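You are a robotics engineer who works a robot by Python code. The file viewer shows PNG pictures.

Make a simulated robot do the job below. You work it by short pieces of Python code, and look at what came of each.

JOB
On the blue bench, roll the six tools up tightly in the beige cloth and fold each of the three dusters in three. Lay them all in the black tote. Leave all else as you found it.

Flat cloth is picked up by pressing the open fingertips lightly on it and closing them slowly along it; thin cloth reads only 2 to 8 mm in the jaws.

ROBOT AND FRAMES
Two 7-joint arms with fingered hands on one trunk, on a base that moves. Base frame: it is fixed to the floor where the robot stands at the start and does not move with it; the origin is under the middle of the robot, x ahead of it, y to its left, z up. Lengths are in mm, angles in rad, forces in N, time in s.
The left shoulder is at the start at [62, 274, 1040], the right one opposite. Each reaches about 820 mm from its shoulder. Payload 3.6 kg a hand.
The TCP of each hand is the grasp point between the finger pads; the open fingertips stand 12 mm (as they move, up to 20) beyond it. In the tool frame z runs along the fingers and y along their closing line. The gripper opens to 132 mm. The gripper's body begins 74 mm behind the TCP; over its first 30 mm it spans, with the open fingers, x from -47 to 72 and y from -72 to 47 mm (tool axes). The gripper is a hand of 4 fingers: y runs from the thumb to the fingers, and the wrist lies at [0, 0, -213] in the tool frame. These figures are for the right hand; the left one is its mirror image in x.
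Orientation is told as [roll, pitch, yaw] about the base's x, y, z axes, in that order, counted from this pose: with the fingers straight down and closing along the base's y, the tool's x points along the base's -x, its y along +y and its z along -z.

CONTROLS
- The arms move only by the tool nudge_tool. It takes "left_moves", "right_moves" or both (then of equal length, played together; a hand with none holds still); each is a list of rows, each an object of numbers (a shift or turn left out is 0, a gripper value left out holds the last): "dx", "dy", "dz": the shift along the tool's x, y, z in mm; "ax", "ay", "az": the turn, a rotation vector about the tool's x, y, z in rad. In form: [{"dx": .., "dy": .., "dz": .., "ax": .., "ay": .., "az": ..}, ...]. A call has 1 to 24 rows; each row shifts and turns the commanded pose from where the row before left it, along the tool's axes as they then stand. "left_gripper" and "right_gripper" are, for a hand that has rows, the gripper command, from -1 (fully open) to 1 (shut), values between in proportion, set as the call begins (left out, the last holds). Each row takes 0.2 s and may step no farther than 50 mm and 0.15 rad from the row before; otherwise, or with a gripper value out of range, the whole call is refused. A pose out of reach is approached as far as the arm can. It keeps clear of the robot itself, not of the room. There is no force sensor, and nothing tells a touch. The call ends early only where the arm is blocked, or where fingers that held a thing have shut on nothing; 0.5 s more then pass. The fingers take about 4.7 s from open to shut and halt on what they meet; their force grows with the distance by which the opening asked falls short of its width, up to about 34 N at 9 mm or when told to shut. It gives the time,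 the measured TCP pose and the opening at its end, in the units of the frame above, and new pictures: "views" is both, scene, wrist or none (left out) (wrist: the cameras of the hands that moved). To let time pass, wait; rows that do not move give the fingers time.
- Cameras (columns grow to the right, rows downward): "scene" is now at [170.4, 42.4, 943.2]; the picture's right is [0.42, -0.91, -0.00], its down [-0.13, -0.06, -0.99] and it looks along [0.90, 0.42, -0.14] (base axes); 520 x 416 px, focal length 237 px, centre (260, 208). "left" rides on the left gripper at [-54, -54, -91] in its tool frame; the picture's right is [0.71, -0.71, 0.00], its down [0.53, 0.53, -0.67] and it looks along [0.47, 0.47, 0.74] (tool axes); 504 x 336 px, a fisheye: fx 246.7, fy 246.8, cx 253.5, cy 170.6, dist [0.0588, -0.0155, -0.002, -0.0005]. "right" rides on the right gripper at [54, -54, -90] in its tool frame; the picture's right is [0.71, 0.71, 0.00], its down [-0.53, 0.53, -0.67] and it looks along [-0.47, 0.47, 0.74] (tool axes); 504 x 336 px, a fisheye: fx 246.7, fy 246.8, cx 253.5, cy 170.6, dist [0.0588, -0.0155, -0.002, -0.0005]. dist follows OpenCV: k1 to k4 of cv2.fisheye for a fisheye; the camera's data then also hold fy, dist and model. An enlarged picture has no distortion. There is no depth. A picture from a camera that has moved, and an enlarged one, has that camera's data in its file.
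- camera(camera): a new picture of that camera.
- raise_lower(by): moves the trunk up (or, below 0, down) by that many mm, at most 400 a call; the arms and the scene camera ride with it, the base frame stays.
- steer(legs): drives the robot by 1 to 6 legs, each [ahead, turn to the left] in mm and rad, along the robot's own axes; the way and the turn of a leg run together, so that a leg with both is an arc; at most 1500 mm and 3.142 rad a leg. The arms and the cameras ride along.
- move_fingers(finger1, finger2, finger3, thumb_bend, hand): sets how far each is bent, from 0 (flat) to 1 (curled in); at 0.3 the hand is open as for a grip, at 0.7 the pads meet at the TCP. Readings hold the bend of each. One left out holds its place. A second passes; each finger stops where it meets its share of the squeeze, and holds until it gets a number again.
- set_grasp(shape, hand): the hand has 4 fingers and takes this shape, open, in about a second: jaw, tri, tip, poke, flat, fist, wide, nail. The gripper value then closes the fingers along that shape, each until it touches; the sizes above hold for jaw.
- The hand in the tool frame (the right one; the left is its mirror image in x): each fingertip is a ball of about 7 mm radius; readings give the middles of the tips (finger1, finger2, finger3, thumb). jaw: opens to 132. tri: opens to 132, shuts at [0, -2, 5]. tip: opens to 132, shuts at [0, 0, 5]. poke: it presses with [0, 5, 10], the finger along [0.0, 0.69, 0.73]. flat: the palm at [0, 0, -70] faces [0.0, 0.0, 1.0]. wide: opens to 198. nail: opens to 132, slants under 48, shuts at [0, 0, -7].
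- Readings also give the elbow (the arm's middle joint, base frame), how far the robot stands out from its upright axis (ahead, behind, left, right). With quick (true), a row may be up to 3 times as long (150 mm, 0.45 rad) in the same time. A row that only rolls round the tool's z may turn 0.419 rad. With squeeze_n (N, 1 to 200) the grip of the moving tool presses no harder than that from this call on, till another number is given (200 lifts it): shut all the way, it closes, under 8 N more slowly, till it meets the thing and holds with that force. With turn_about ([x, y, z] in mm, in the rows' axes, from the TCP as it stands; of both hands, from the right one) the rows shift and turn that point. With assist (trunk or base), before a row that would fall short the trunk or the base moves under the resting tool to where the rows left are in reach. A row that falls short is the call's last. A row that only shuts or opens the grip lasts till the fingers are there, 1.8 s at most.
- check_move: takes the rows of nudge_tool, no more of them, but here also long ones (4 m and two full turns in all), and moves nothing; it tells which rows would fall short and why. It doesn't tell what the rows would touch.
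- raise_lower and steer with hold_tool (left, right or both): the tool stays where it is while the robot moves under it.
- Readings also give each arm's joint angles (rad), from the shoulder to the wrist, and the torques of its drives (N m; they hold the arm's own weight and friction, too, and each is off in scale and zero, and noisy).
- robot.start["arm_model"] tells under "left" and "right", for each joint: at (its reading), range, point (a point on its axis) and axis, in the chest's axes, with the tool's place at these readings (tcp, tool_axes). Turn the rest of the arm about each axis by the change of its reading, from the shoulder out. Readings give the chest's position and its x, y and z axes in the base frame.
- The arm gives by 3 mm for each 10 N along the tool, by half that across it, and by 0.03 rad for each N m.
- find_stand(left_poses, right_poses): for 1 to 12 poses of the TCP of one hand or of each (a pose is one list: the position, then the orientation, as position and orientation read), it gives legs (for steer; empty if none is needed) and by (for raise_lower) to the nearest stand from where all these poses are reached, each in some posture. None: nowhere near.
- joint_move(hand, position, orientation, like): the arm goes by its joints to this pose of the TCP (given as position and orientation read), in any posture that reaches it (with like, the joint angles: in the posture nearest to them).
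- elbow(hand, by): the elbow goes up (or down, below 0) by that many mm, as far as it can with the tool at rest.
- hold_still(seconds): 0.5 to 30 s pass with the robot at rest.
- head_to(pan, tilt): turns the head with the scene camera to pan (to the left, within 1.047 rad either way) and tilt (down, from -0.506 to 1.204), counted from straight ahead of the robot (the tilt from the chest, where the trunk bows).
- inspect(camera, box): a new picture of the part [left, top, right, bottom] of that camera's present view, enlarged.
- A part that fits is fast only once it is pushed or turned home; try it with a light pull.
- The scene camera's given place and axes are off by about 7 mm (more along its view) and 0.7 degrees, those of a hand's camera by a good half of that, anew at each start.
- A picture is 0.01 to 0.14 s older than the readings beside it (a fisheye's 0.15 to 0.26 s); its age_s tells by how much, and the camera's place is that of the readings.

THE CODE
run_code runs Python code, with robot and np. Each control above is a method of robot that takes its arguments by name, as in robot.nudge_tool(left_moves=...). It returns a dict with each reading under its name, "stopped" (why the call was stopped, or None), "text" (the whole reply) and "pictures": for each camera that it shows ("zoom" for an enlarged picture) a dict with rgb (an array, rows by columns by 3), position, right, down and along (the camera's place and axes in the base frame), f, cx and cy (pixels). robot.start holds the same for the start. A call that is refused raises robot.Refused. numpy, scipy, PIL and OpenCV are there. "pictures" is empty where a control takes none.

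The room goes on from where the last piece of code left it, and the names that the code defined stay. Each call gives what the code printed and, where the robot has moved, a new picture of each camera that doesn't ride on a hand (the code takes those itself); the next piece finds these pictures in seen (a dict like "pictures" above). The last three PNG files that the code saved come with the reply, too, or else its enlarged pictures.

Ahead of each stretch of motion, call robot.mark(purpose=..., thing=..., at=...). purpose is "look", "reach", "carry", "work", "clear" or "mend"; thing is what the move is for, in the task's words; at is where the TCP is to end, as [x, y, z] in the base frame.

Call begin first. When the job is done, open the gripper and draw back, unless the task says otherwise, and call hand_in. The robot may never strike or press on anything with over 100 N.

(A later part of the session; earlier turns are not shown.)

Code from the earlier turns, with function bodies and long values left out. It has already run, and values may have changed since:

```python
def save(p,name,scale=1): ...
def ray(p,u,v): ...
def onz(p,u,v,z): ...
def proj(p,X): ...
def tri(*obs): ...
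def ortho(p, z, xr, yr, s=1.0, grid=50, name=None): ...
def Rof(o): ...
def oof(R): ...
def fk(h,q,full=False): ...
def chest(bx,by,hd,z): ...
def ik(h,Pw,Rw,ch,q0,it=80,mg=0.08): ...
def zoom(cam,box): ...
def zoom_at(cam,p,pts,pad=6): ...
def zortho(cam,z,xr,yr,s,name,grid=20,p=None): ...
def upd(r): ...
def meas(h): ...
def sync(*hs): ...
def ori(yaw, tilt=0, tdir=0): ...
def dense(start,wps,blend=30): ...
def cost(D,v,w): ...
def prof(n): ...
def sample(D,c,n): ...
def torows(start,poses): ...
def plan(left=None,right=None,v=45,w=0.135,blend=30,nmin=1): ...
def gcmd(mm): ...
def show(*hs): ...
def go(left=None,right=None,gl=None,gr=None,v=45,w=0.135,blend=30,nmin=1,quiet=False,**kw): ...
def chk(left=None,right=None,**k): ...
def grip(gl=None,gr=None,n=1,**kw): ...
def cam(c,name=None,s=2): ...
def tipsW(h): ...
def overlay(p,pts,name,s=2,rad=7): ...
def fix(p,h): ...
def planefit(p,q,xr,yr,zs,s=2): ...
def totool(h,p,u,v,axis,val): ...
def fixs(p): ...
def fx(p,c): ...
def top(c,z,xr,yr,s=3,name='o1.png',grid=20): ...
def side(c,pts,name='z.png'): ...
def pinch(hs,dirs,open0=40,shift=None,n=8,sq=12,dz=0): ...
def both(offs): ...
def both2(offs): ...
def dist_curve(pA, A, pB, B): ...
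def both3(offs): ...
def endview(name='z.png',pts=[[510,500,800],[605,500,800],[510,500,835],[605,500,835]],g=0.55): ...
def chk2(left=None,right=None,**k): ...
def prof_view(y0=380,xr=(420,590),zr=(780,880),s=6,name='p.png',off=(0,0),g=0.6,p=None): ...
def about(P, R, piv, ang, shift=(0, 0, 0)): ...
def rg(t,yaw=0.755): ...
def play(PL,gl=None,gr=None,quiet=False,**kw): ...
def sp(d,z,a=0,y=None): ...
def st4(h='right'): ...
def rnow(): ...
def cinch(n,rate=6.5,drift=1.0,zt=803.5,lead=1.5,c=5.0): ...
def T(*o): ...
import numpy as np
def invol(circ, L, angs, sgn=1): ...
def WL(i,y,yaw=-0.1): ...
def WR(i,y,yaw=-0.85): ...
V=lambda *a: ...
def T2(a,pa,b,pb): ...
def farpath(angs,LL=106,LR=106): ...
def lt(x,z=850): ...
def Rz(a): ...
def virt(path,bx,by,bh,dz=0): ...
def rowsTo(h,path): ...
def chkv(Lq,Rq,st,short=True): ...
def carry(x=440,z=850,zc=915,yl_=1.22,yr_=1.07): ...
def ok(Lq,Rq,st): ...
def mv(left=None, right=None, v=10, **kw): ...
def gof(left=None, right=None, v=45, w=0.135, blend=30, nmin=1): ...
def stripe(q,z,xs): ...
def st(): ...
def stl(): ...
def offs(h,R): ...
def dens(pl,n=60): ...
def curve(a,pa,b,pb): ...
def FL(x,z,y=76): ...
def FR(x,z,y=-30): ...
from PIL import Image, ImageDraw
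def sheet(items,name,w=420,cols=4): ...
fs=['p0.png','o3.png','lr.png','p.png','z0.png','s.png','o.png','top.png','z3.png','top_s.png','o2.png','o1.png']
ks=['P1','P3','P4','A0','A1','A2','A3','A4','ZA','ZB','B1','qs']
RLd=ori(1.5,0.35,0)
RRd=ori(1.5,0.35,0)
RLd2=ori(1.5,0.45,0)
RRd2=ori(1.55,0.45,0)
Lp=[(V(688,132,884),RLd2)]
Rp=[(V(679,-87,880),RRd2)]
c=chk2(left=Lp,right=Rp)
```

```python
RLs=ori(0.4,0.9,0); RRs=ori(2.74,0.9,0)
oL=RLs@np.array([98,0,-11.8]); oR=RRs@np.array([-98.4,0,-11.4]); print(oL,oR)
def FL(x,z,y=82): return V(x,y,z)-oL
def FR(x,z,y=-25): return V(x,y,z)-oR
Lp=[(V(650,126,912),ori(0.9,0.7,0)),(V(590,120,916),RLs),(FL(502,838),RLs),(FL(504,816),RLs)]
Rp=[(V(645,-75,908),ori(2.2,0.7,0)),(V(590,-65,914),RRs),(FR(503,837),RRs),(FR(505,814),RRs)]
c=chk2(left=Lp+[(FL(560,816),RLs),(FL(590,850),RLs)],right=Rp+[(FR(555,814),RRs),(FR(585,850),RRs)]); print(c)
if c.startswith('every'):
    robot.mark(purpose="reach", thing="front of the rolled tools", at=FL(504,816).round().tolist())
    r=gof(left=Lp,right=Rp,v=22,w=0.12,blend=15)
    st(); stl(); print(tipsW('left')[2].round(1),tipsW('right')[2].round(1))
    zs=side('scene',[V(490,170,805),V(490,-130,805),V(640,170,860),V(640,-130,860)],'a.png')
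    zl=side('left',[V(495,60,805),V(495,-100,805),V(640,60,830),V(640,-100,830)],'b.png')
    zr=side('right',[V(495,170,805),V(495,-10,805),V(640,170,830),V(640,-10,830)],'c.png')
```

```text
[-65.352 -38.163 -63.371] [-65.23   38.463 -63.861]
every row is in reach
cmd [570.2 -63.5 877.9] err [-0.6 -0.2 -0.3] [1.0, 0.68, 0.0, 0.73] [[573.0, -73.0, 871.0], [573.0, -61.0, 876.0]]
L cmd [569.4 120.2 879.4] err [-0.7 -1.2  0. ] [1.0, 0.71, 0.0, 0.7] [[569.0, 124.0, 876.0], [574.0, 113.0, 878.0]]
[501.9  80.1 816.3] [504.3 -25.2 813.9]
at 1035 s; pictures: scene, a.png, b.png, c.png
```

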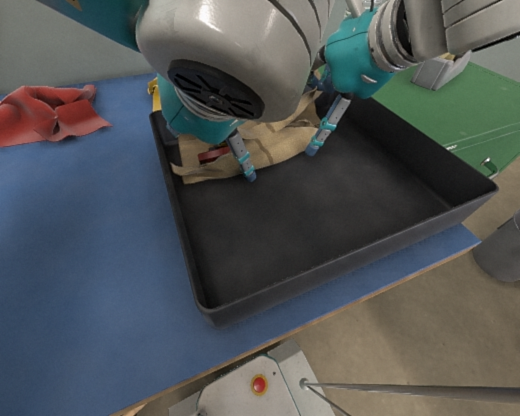

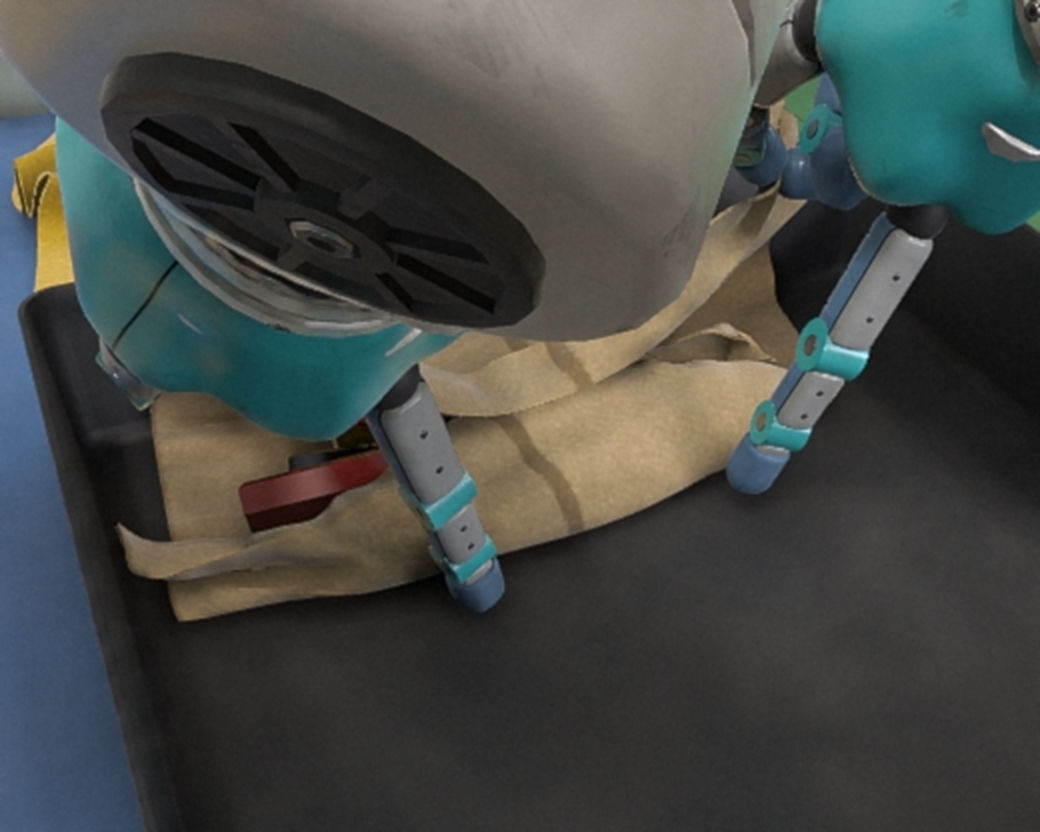

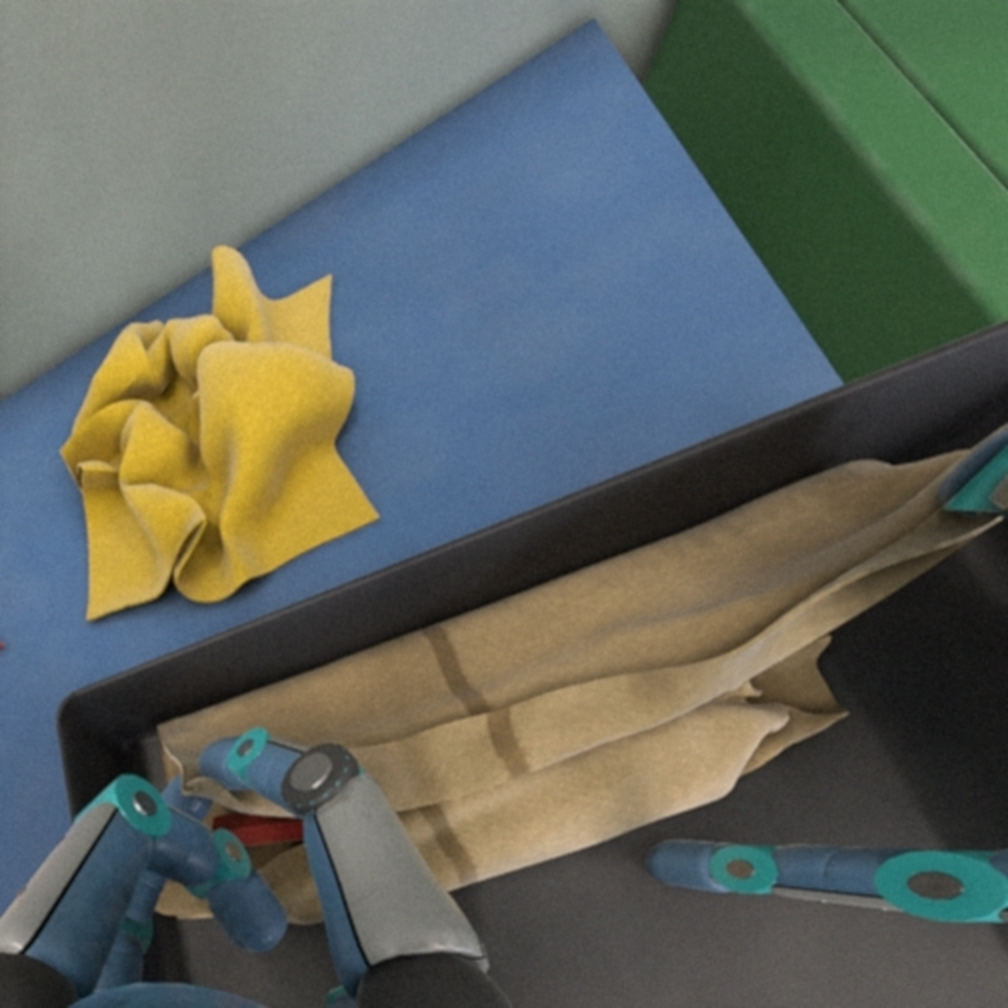

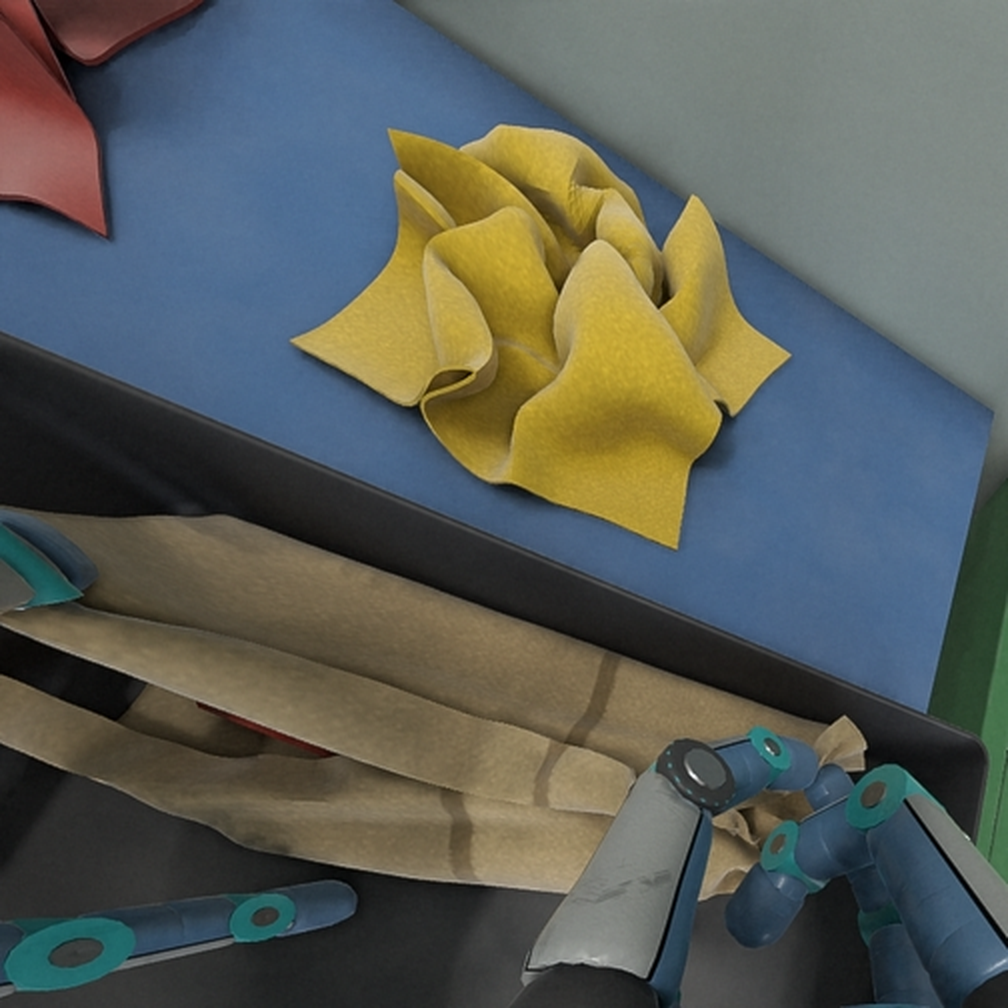

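```python
Lp=[(FL(516,813),RLs),(FL(532,817),RLs),(FL(548,827),RLs)]
Rp=[(FR(518,811.5),RRs),(FR(532,815),RRs),(FR(546,825),RRs)]
robot.mark(purpose="work", thing="beige cloth with the six tools", at=FL(548,827).round().tolist())
r=gof(left=Lp,right=Rp,v=7,w=0.08,blend=8)
st(); stl(); print(tipsW('left')[2].round(1),tipsW('right')[2].round(1))
zs=side('scene',[V(490,170,805),V(490,-130,805),V(640,170,860),V(640,-130,860)],'a.png')
top('right',822,(490,650),(-130,180),3,'b.png'); top('left',822,(490,650),(-130,180),3,'c.png')
```

```text
cmd [611.2 -63.5 888.9] err [-0.5  0.6 -0.4] [1.0, 0.68, 0.0, 0.73] [[614.0, -72.0, 882.0], [614.0, -61.0, 887.0]]
L cmd [613.4 120.2 890.4] err [-0.2 -1.4  0. ] [1.0, 0.71, 0.0, 0.7] [[613.0, 124.0, 887.0], [619.0, 112.0, 889.0]]
[546.9  80.  826.7] [543.8 -23.9 824.5]
at 1038 s; pictures: scene, a.png, b.png, c.png
```

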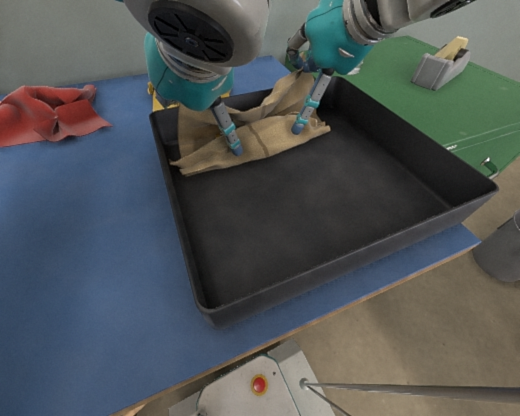

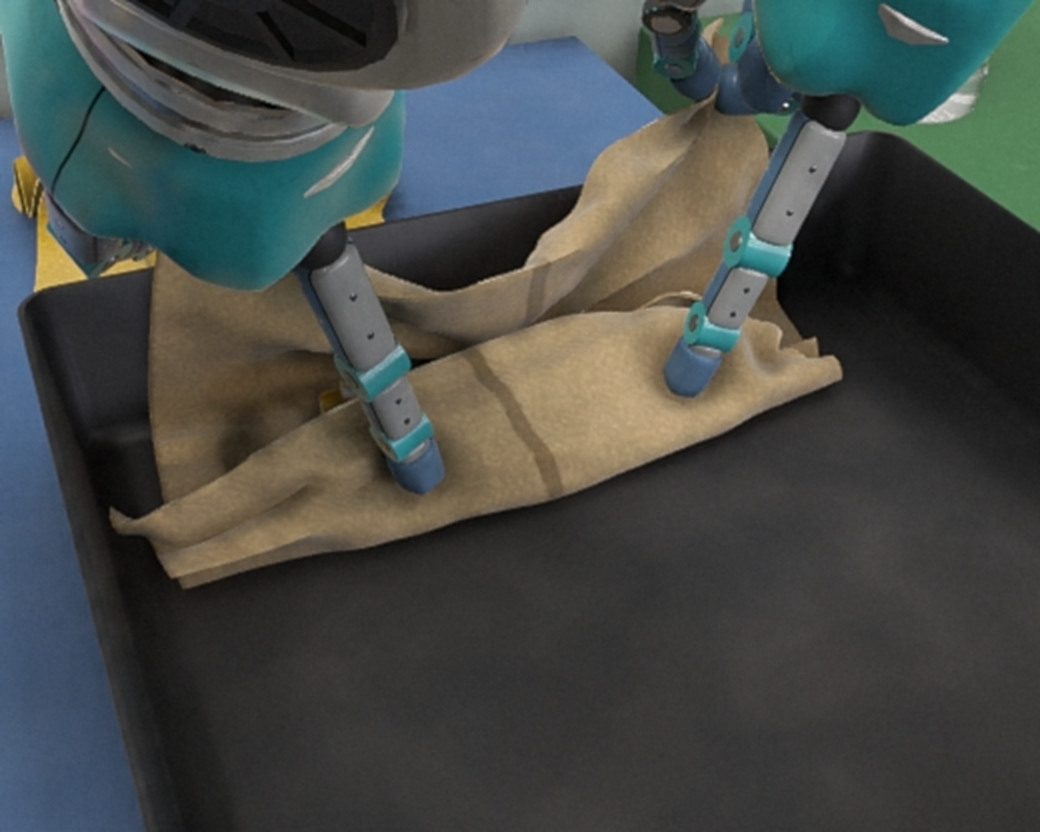

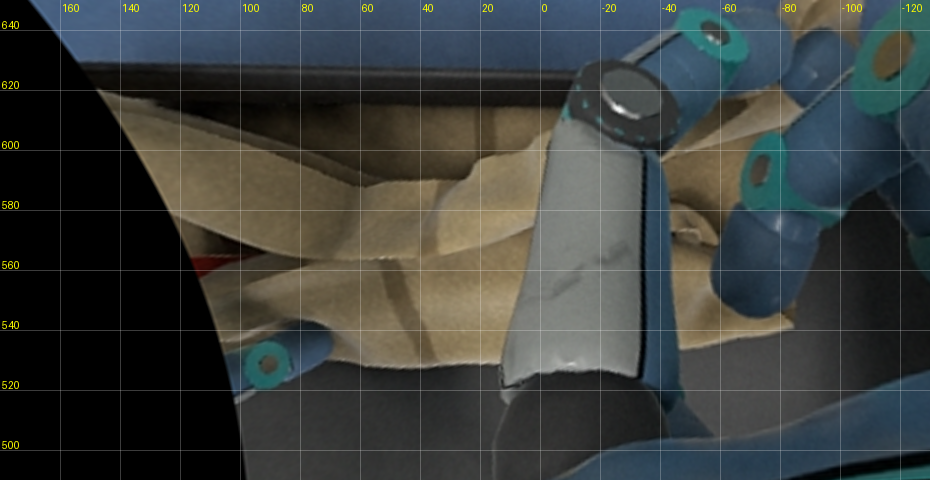

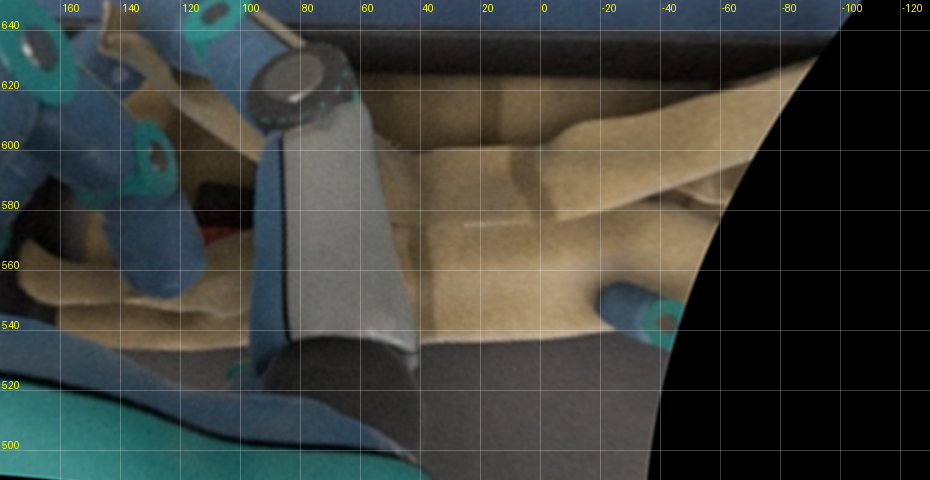

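```python
Lp=[(FL(538,835),RLs),(FL(521,828),RLs),(FL(521,813),RLs),(FL(548,813),RLs),(FL(562,817),RLs)]
Rp=[(FR(536,833),RRs),(FR(520,826),RRs),(FR(521,811.5),RRs),(FR(544,811.5),RRs),(FR(556,815),RRs)]
robot.mark(purpose="work", thing="beige cloth with the six tools", at=FL(562,817).round().tolist())
r=gof(left=Lp,right=Rp,v=8,w=0.08,blend=6)
st(); stl(); print(tipsW('left')[2].round(1),tipsW('right')[2].round(1))
zs=side('scene',[V(490,170,805),V(490,-130,805),V(640,170,860),V(640,-130,860)],'a.png')
top('right',822,(490,650),(-130,180),3,'b.png'); top('left',822,(490,650),(-130,180),3,'c.png')
```

```text
cmd [621.2 -63.5 878.9] err [-0.3  0.3 -0.3] [1.0, 0.68, 0.0, 0.73] [[624.0, -73.0, 872.0], [624.0, -61.0, 877.0]]
L cmd [627.4 120.2 880.4] err [-0.5 -1.2  0.7] [1.0, 0.71, 0.04, 0.7] [[627.0, 124.0, 877.0], [632.0, 113.0, 880.0]]
[562.8  81.6 818.6] [553.9 -24.3 814.6]
at 1041 s; pictures: scene, a.png, b.png, c.png
```

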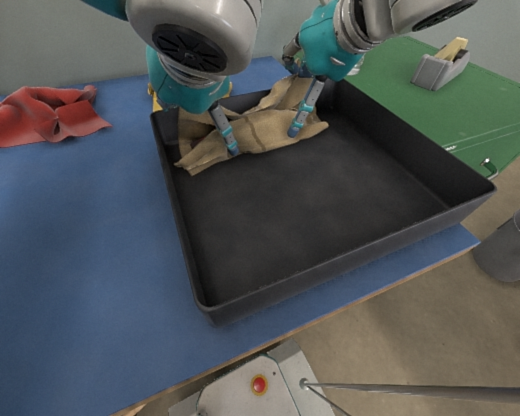

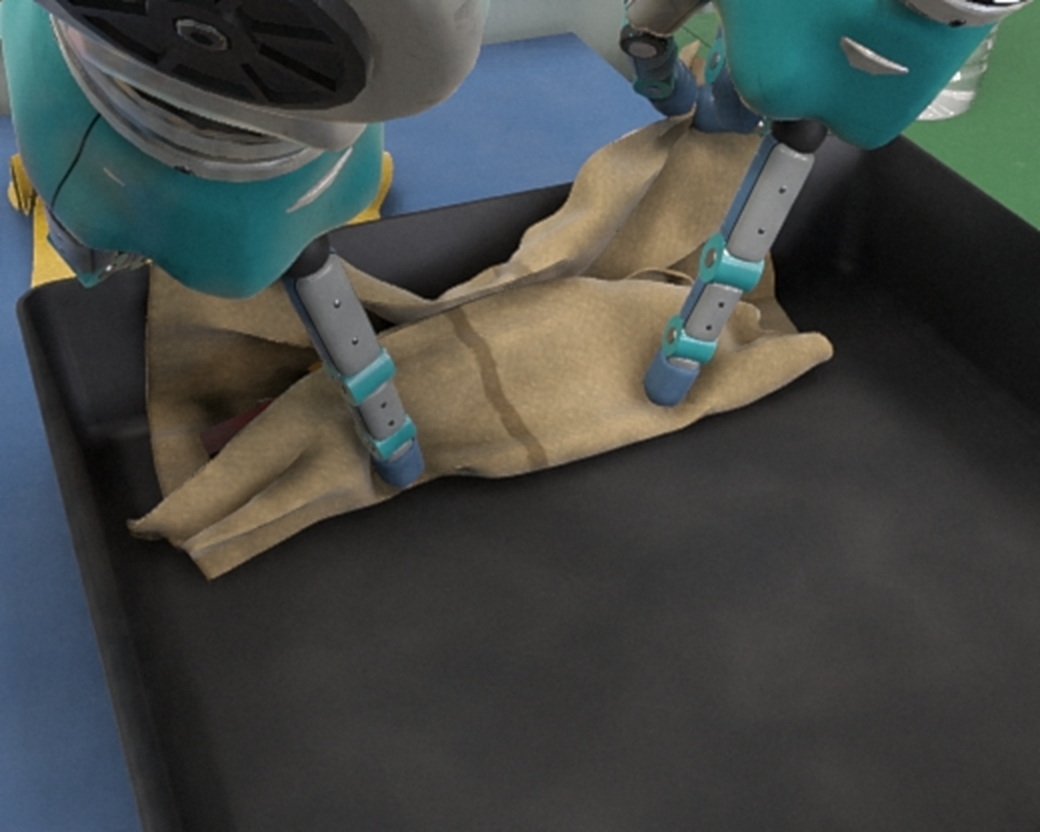

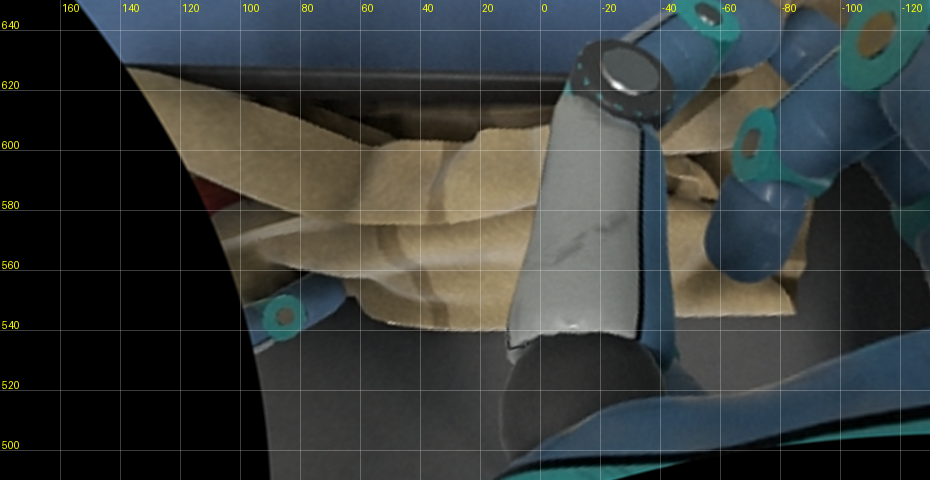

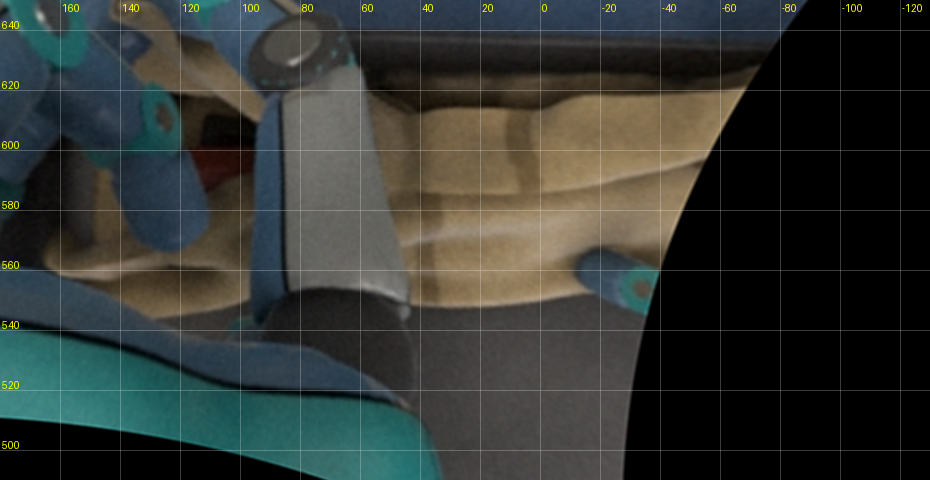

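```python
zs=side('scene',[V(530,120,805),V(530,-60,805),V(620,120,850),V(620,-60,850)],'a.png')
zr=side('right',[V(535,110,805),V(535,10,805),V(620,110,840),V(620,10,840)],'b.png')
zl=side('left',[V(540,50,805),V(540,-70,805),V(625,50,840),V(625,-70,840)],'c.png')
```

```text
at 1041 s; pictures: a.png, b.png, c.png
```

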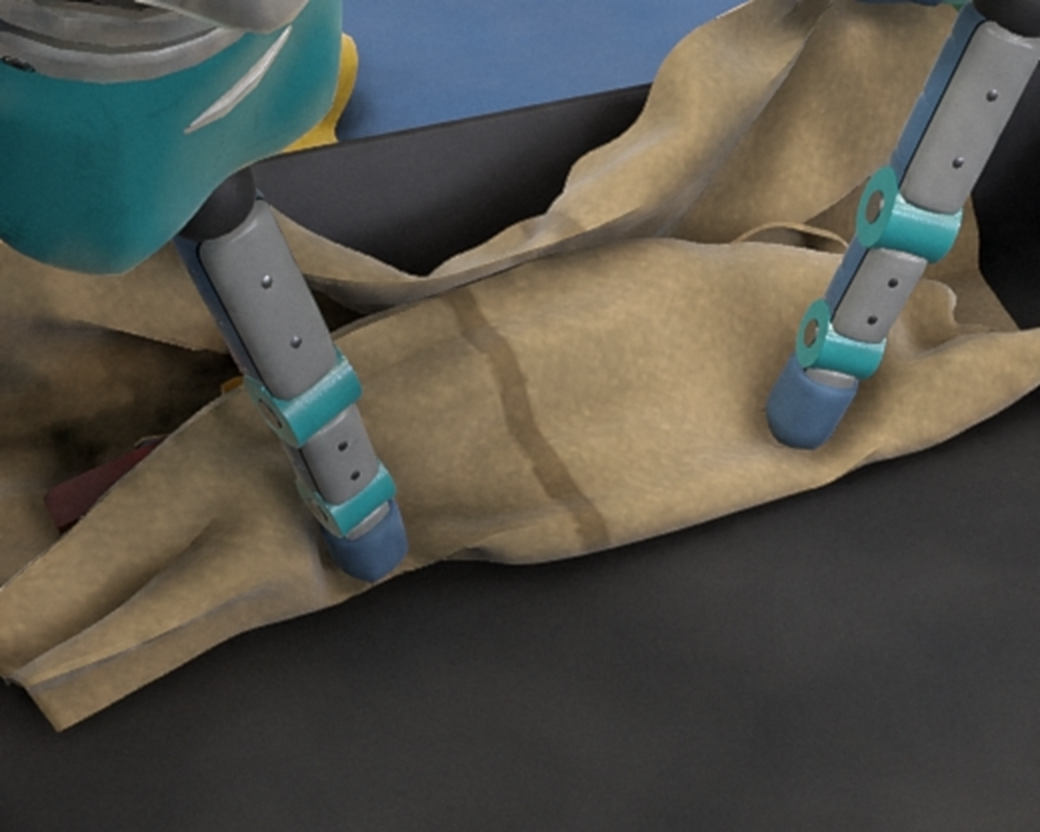

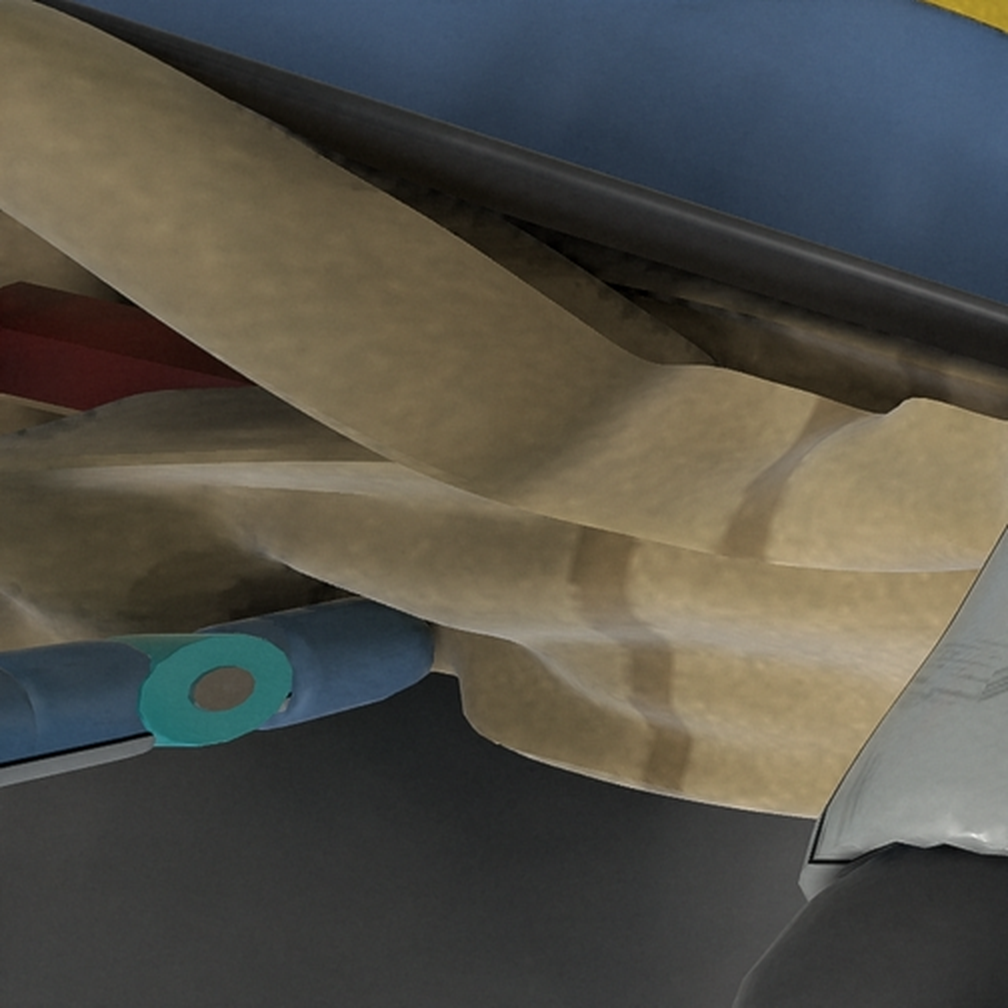

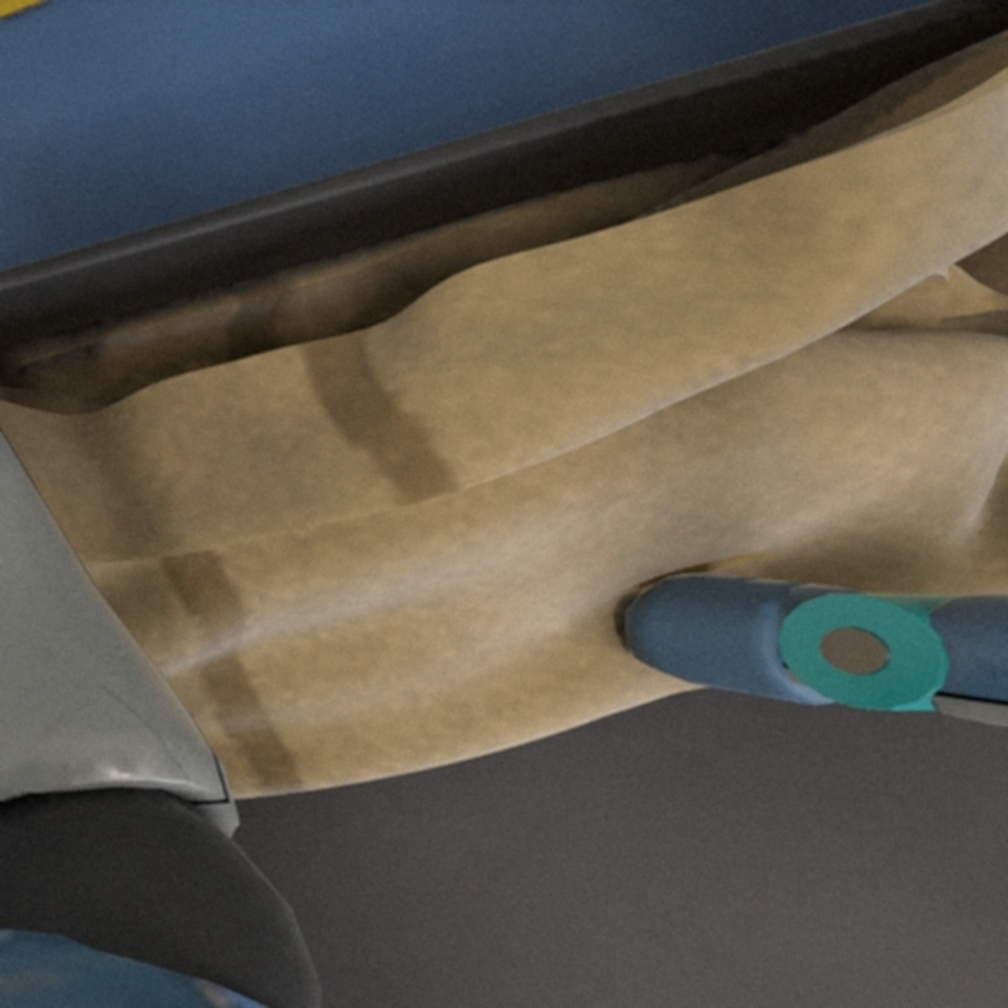

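```python
sl=[(190,556),(210,605),(222,660),(232,705),(262,750),(280,785)]
sr=[(608,530),(598,585),(612,615),(640,640),(655,690),(668,740),(663,788)]
ss=[(462,292),(472,325),(500,360),(515,410),(545,465),(580,510),(597,542)]
print('L-R'); curve(zl,sl,zr,sr)
print('S-R'); curve(zs,ss,zr,sr)
print('S-L'); curve(zs,ss,zl,sl)
print('tail edge',T2(zl,(430,492),zr,(745,555)))
```

```text
L-R
(190, 556) [581.9  42.8 840.4] [4.8, 4.8] [608. 530.]
(210, 605) [578.3  42.8 840.1] [1.3, 1.3] [608. 530.]
(222, 660) [571.6  43.2 837.7] [0.1, 0.1] [601. 568.]
(232, 705) [563.7  41.5 829.9] [0.0, 0.0] [625. 626.]
(262, 750) [555.4  38.  823.9] [0.0, 0.0] [653. 684.]
(280, 785) [549.1  36.2 820.2] [0.1, 0.1] [664. 725.]
S-R
(462, 292) [579.7  42.  849.1] [3.7, 3.7] [608. 530.]
(472, 325) [578.2  42.8 843.6] [1.6, 1.6] [608. 530.]
(500, 360) [570.7  41.6 840.3] [0.0, 0.0] [599. 579.]
(515, 410) [564.5  41.3 832.2] [0.0, 0.0] [619. 622.]
(545, 465) [556.2  38.6 823.5] [0.1, 0.1] [651. 678.]
(580, 510) [545.8  35.5 818.2] [0.1, 0.1] [667. 746.]
(597, 542) [538.8  35.1 814.9] [0.2, 0.2] [663. 788.]
S-L
(462, 292) [567.5  50.5 859.3] [0.0, 0.0] [244. 722.]
(472, 325) [571.3  47.2 849.3] [0.0, 0.0] [226. 676.]
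(500, 360) [561.2  45.7 846.9] [0.0, 0.0] [261. 749.]
(515, 410) [562.3  42.3 833.9] [0.0, 0.0] [242. 720.]
(545, 465) [557.3  38.  822.5] [0.0, 0.0] [252. 736.]
(580, 510) [547.9  34.6 816.4] [0.2, 0.2] [280. 785.]
(597, 542) [545.7  31.8 808.7] [0.4, 0.4] [280. 785.]
tail edge (array([583.9,  20.9, 855.7]), [4.9, 4.9])
at 1041 s; pictures: none, as the robot has not moved
```

```python
Lp=[(FL(567,828),RLs),(FL(573,838),RLs),(FL(582,845),RLs)]
Rp=[(FR(560,825,-22),RRs),(FR(567,836,-19),RRs),(FR(577,844,-17),RRs)]
robot.mark(purpose="work", thing="beige cloth with the six tools", at=FL(582,845).round().tolist())
r=gof(left=Lp,right=Rp,v=6,w=0.08,blend=6)
st(); stl(); print(tipsW('left')[2].round(1),tipsW('right')[2].round(1))
zs=side('scene',[V(490,170,805),V(490,-130,805),V(640,170,860),V(640,-130,860)],'a.png')
top('right',830,(500,660),(-130,180),3,'b.png'); top('left',830,(500,660),(-130,180),3,'c.png')
```

```text
cmd [642.2 -55.5 907.9] err [-0.7  0.4 -0.9] [1.0, 0.68, 0.0, 0.73] [[645.0, -64.0, 900.0], [645.0, -53.0, 906.0]]
L cmd [647.4 120.2 908.4] err [-0.8 -0.8  0.6] [1.0, 0.71, 0.04, 0.7] [[647.0, 125.0, 905.0], [652.0, 113.0, 908.0]]
[582.7  82.  846.3] [574.6 -16.2 843. ]
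at 1044 s; pictures: scene, a.png, b.png, c.png
```

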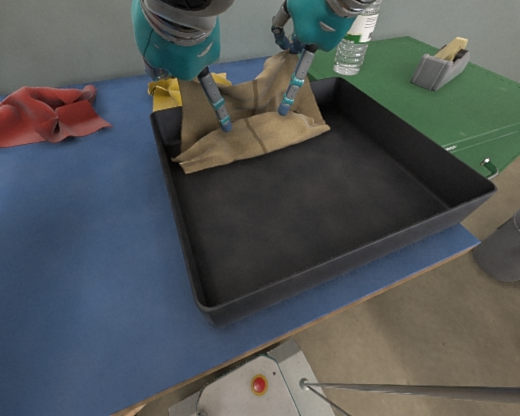

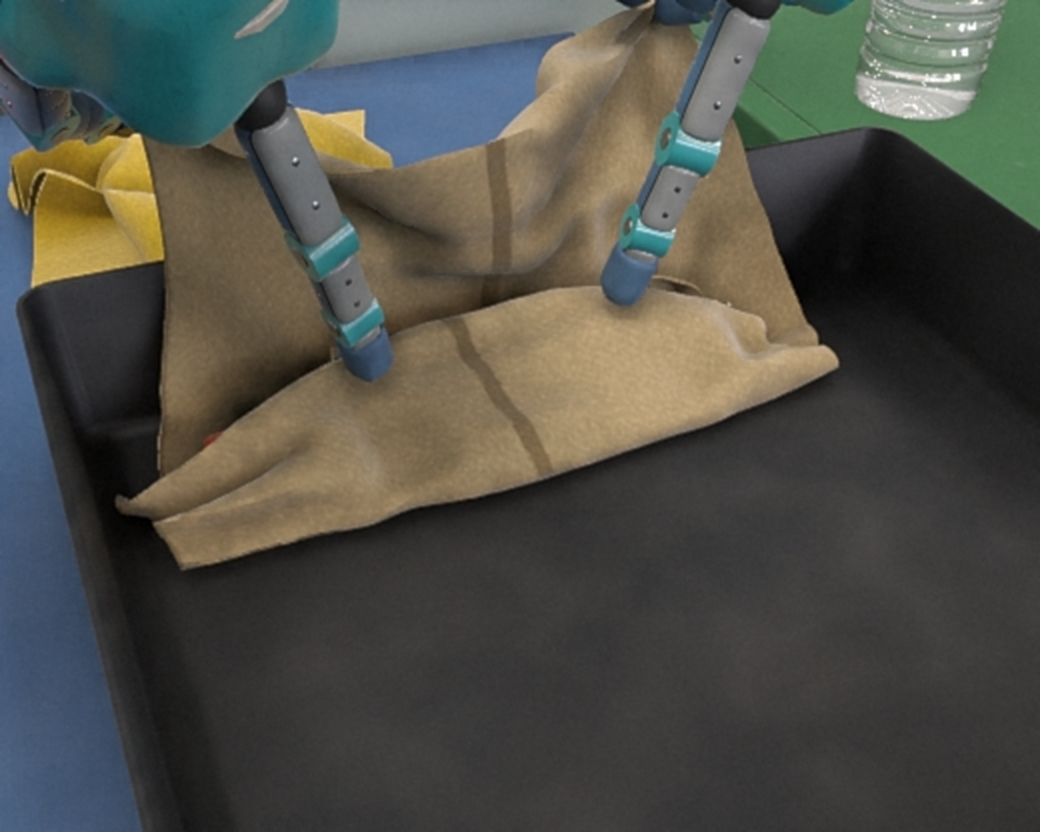

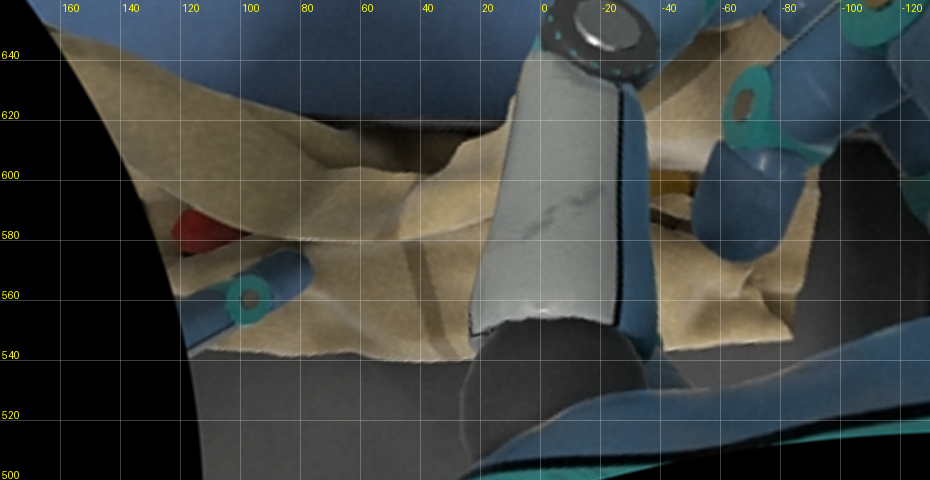

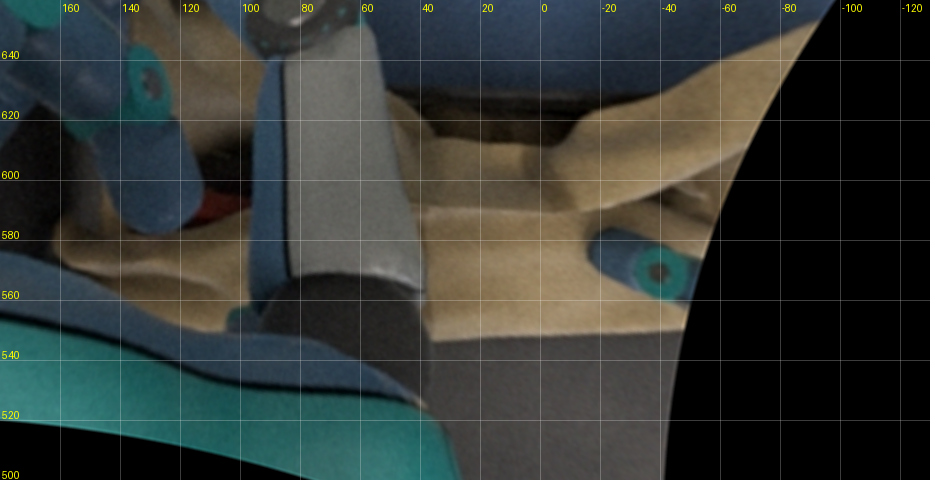

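```python
zs=side('scene',[V(530,120,805),V(530,-60,805),V(620,120,850),V(620,-60,850)],'a.png')
zr=side('right',[V(535,130,805),V(535,10,805),V(620,130,840),V(620,10,840)],'b.png')
zl=side('left',[V(540,50,805),V(540,-90,805),V(625,50,840),V(625,-90,840)],'c.png')
```

```text
at 1044 s; pictures: a.png, b.png, c.png
```

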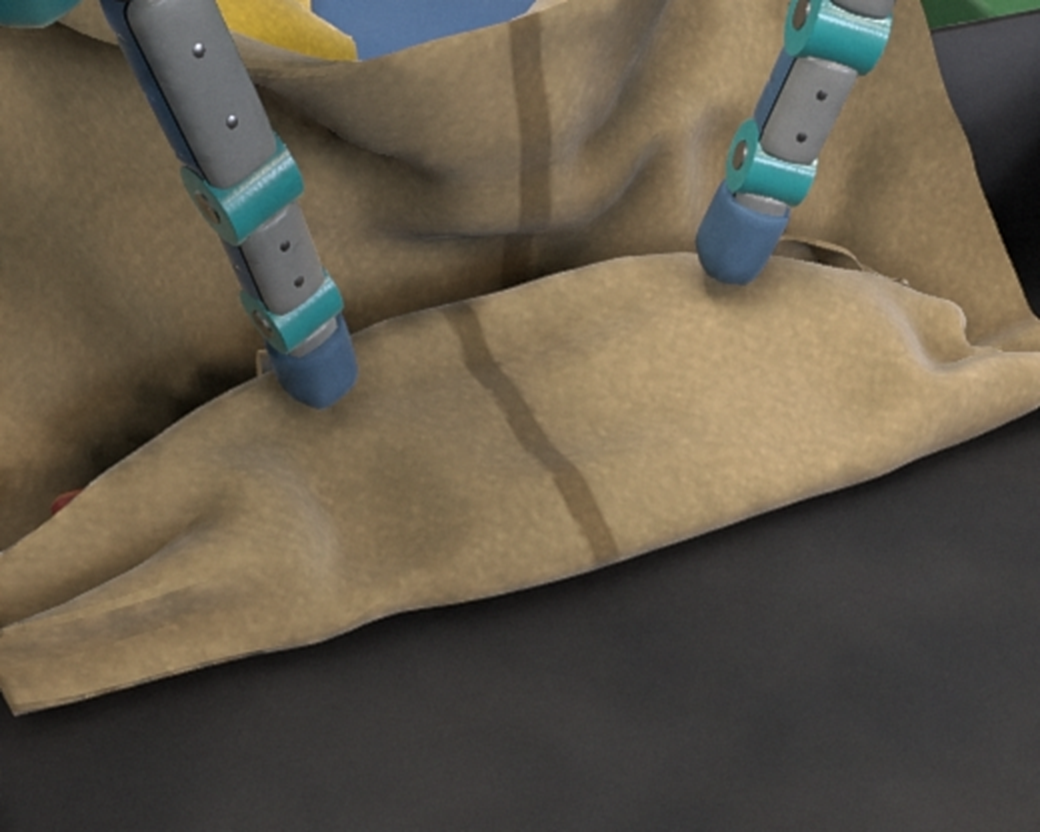

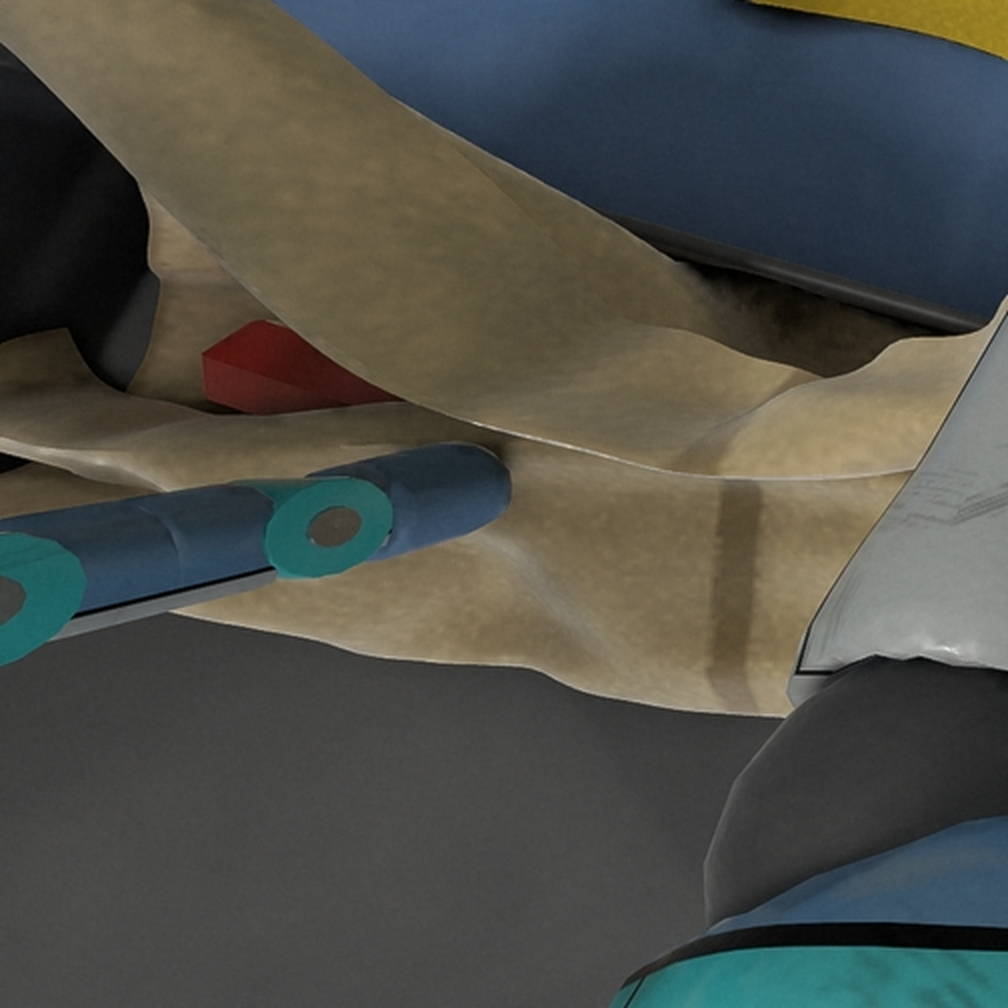

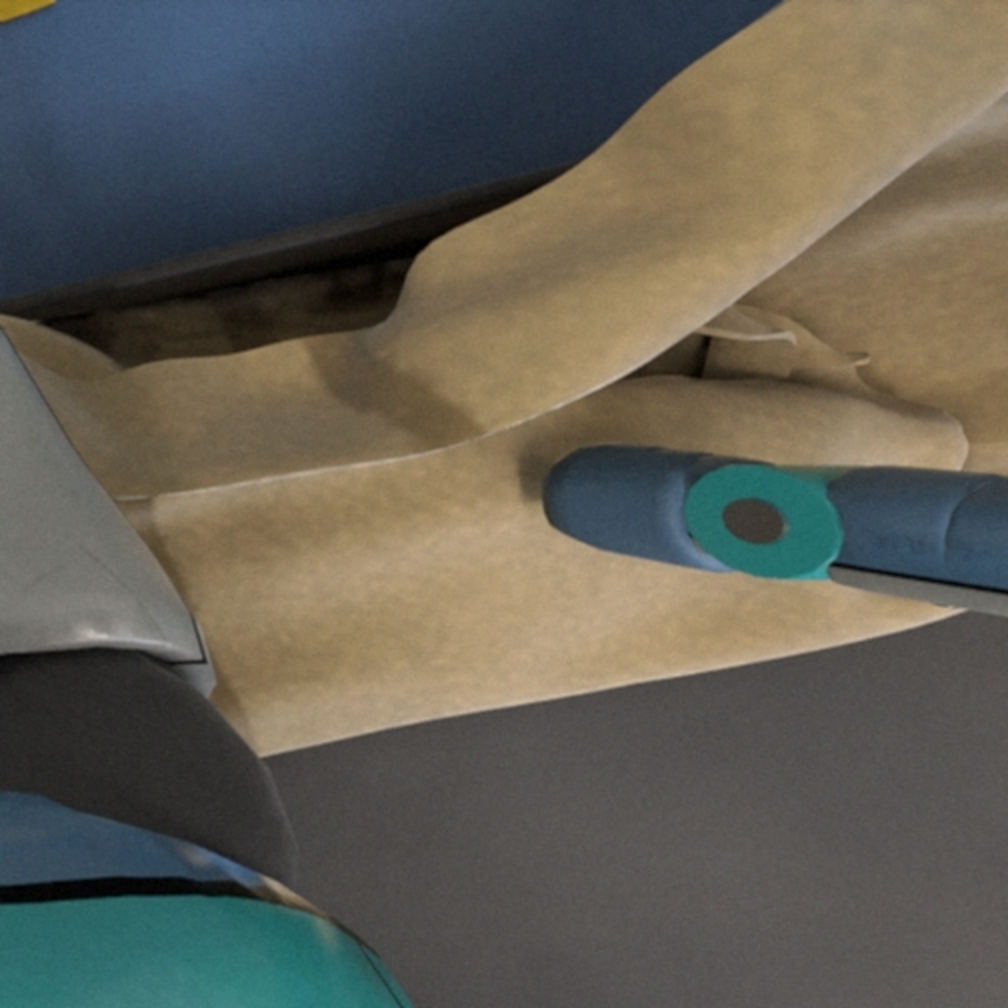

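```python
sr=[(742,482),(738,550),(732,620),(728,675),(742,710)]
ss=[(458,308),(472,345),(500,390),(530,435),(560,470),(585,515),(605,560)]
print('S-R'); curve(zs,ss,zr,sr)
print('red',T2(zs,(58,500),zr,(205,358)))
print('tailedge',T2(zs,(522,20),zr,(790,385)),T2(zl,(455,430),zr,(700,470)))
```

```text
S-R
(458, 308) [583.6  41.5 843.8] [3.6, 3.6] [742. 482.]
(472, 345) [581.6  41.8 837.2] [1.4, 1.4] [742. 482.]
(500, 390) [573.7  40.7 831.2] [0.1, 0.1] [740. 517.]
(530, 435) [562.   39.2 827.1] [0.0, 0.0] [736. 578.]
(560, 470) [551.6  37.3 824.8] [0.0, 0.0] [731. 634.]
(585, 515) [541.9  36.3 819.8] [0.1, 0.1] [730. 680.]
(605, 560) [535.1  35.  812.8] [0.1, 0.1] [740. 705.]
red (array([583. , 130.7, 824.4]), [3.3, 3.3])
tailedge (array([603. ,  20.8, 890.2]), [0.1, 0.1]) (array([595.4,  25.3, 893.5]), [4.5, 4.5])
at 1044 s; pictures: none, as the robot has not moved
```

```python
RLa=ori(0.95,0.3,0); RRa=ori(2.19,0.3,0)
Lp=[(V(658,130,893),ori(0.7,0.5,0)),(V(668,134,872),RLa)]; Rp=[(V(652,-72,891),ori(2.45,0.5,0)),(V(660,-83,869),RRa)]
c=chk2(left=Lp,right=Rp); print(c)
if c.startswith('every'):
    robot.mark(purpose="work", thing="tail of the beige cloth", at=[668,134,872])
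    r=gof(left=Lp,right=Rp,v=15,w=0.11,blend=12)
    st(); stl()
    zs=side('scene',[V(490,170,805),V(490,-130,805),V(660,170,880),V(660,-130,880)],'a.png')
    cam('left','b.png'); cam('right','c.png')
```

```text
every row is in reach
cmd [660. -83. 869.] err [-0.7  0.6 -0.3] [1.0, 0.68, 0.0, 0.73] [[654.0, -89.0, 860.0], [662.0, -81.0, 866.0]]
L cmd [668. 134. 872.] err [-0.6 -1.6  0.6] [1.0, 0.71, 0.04, 0.7] [[663.0, 135.0, 869.0], [674.0, 128.0, 869.0]]
at 1046 s; pictures: scene, a.png, b.png, c.png
```

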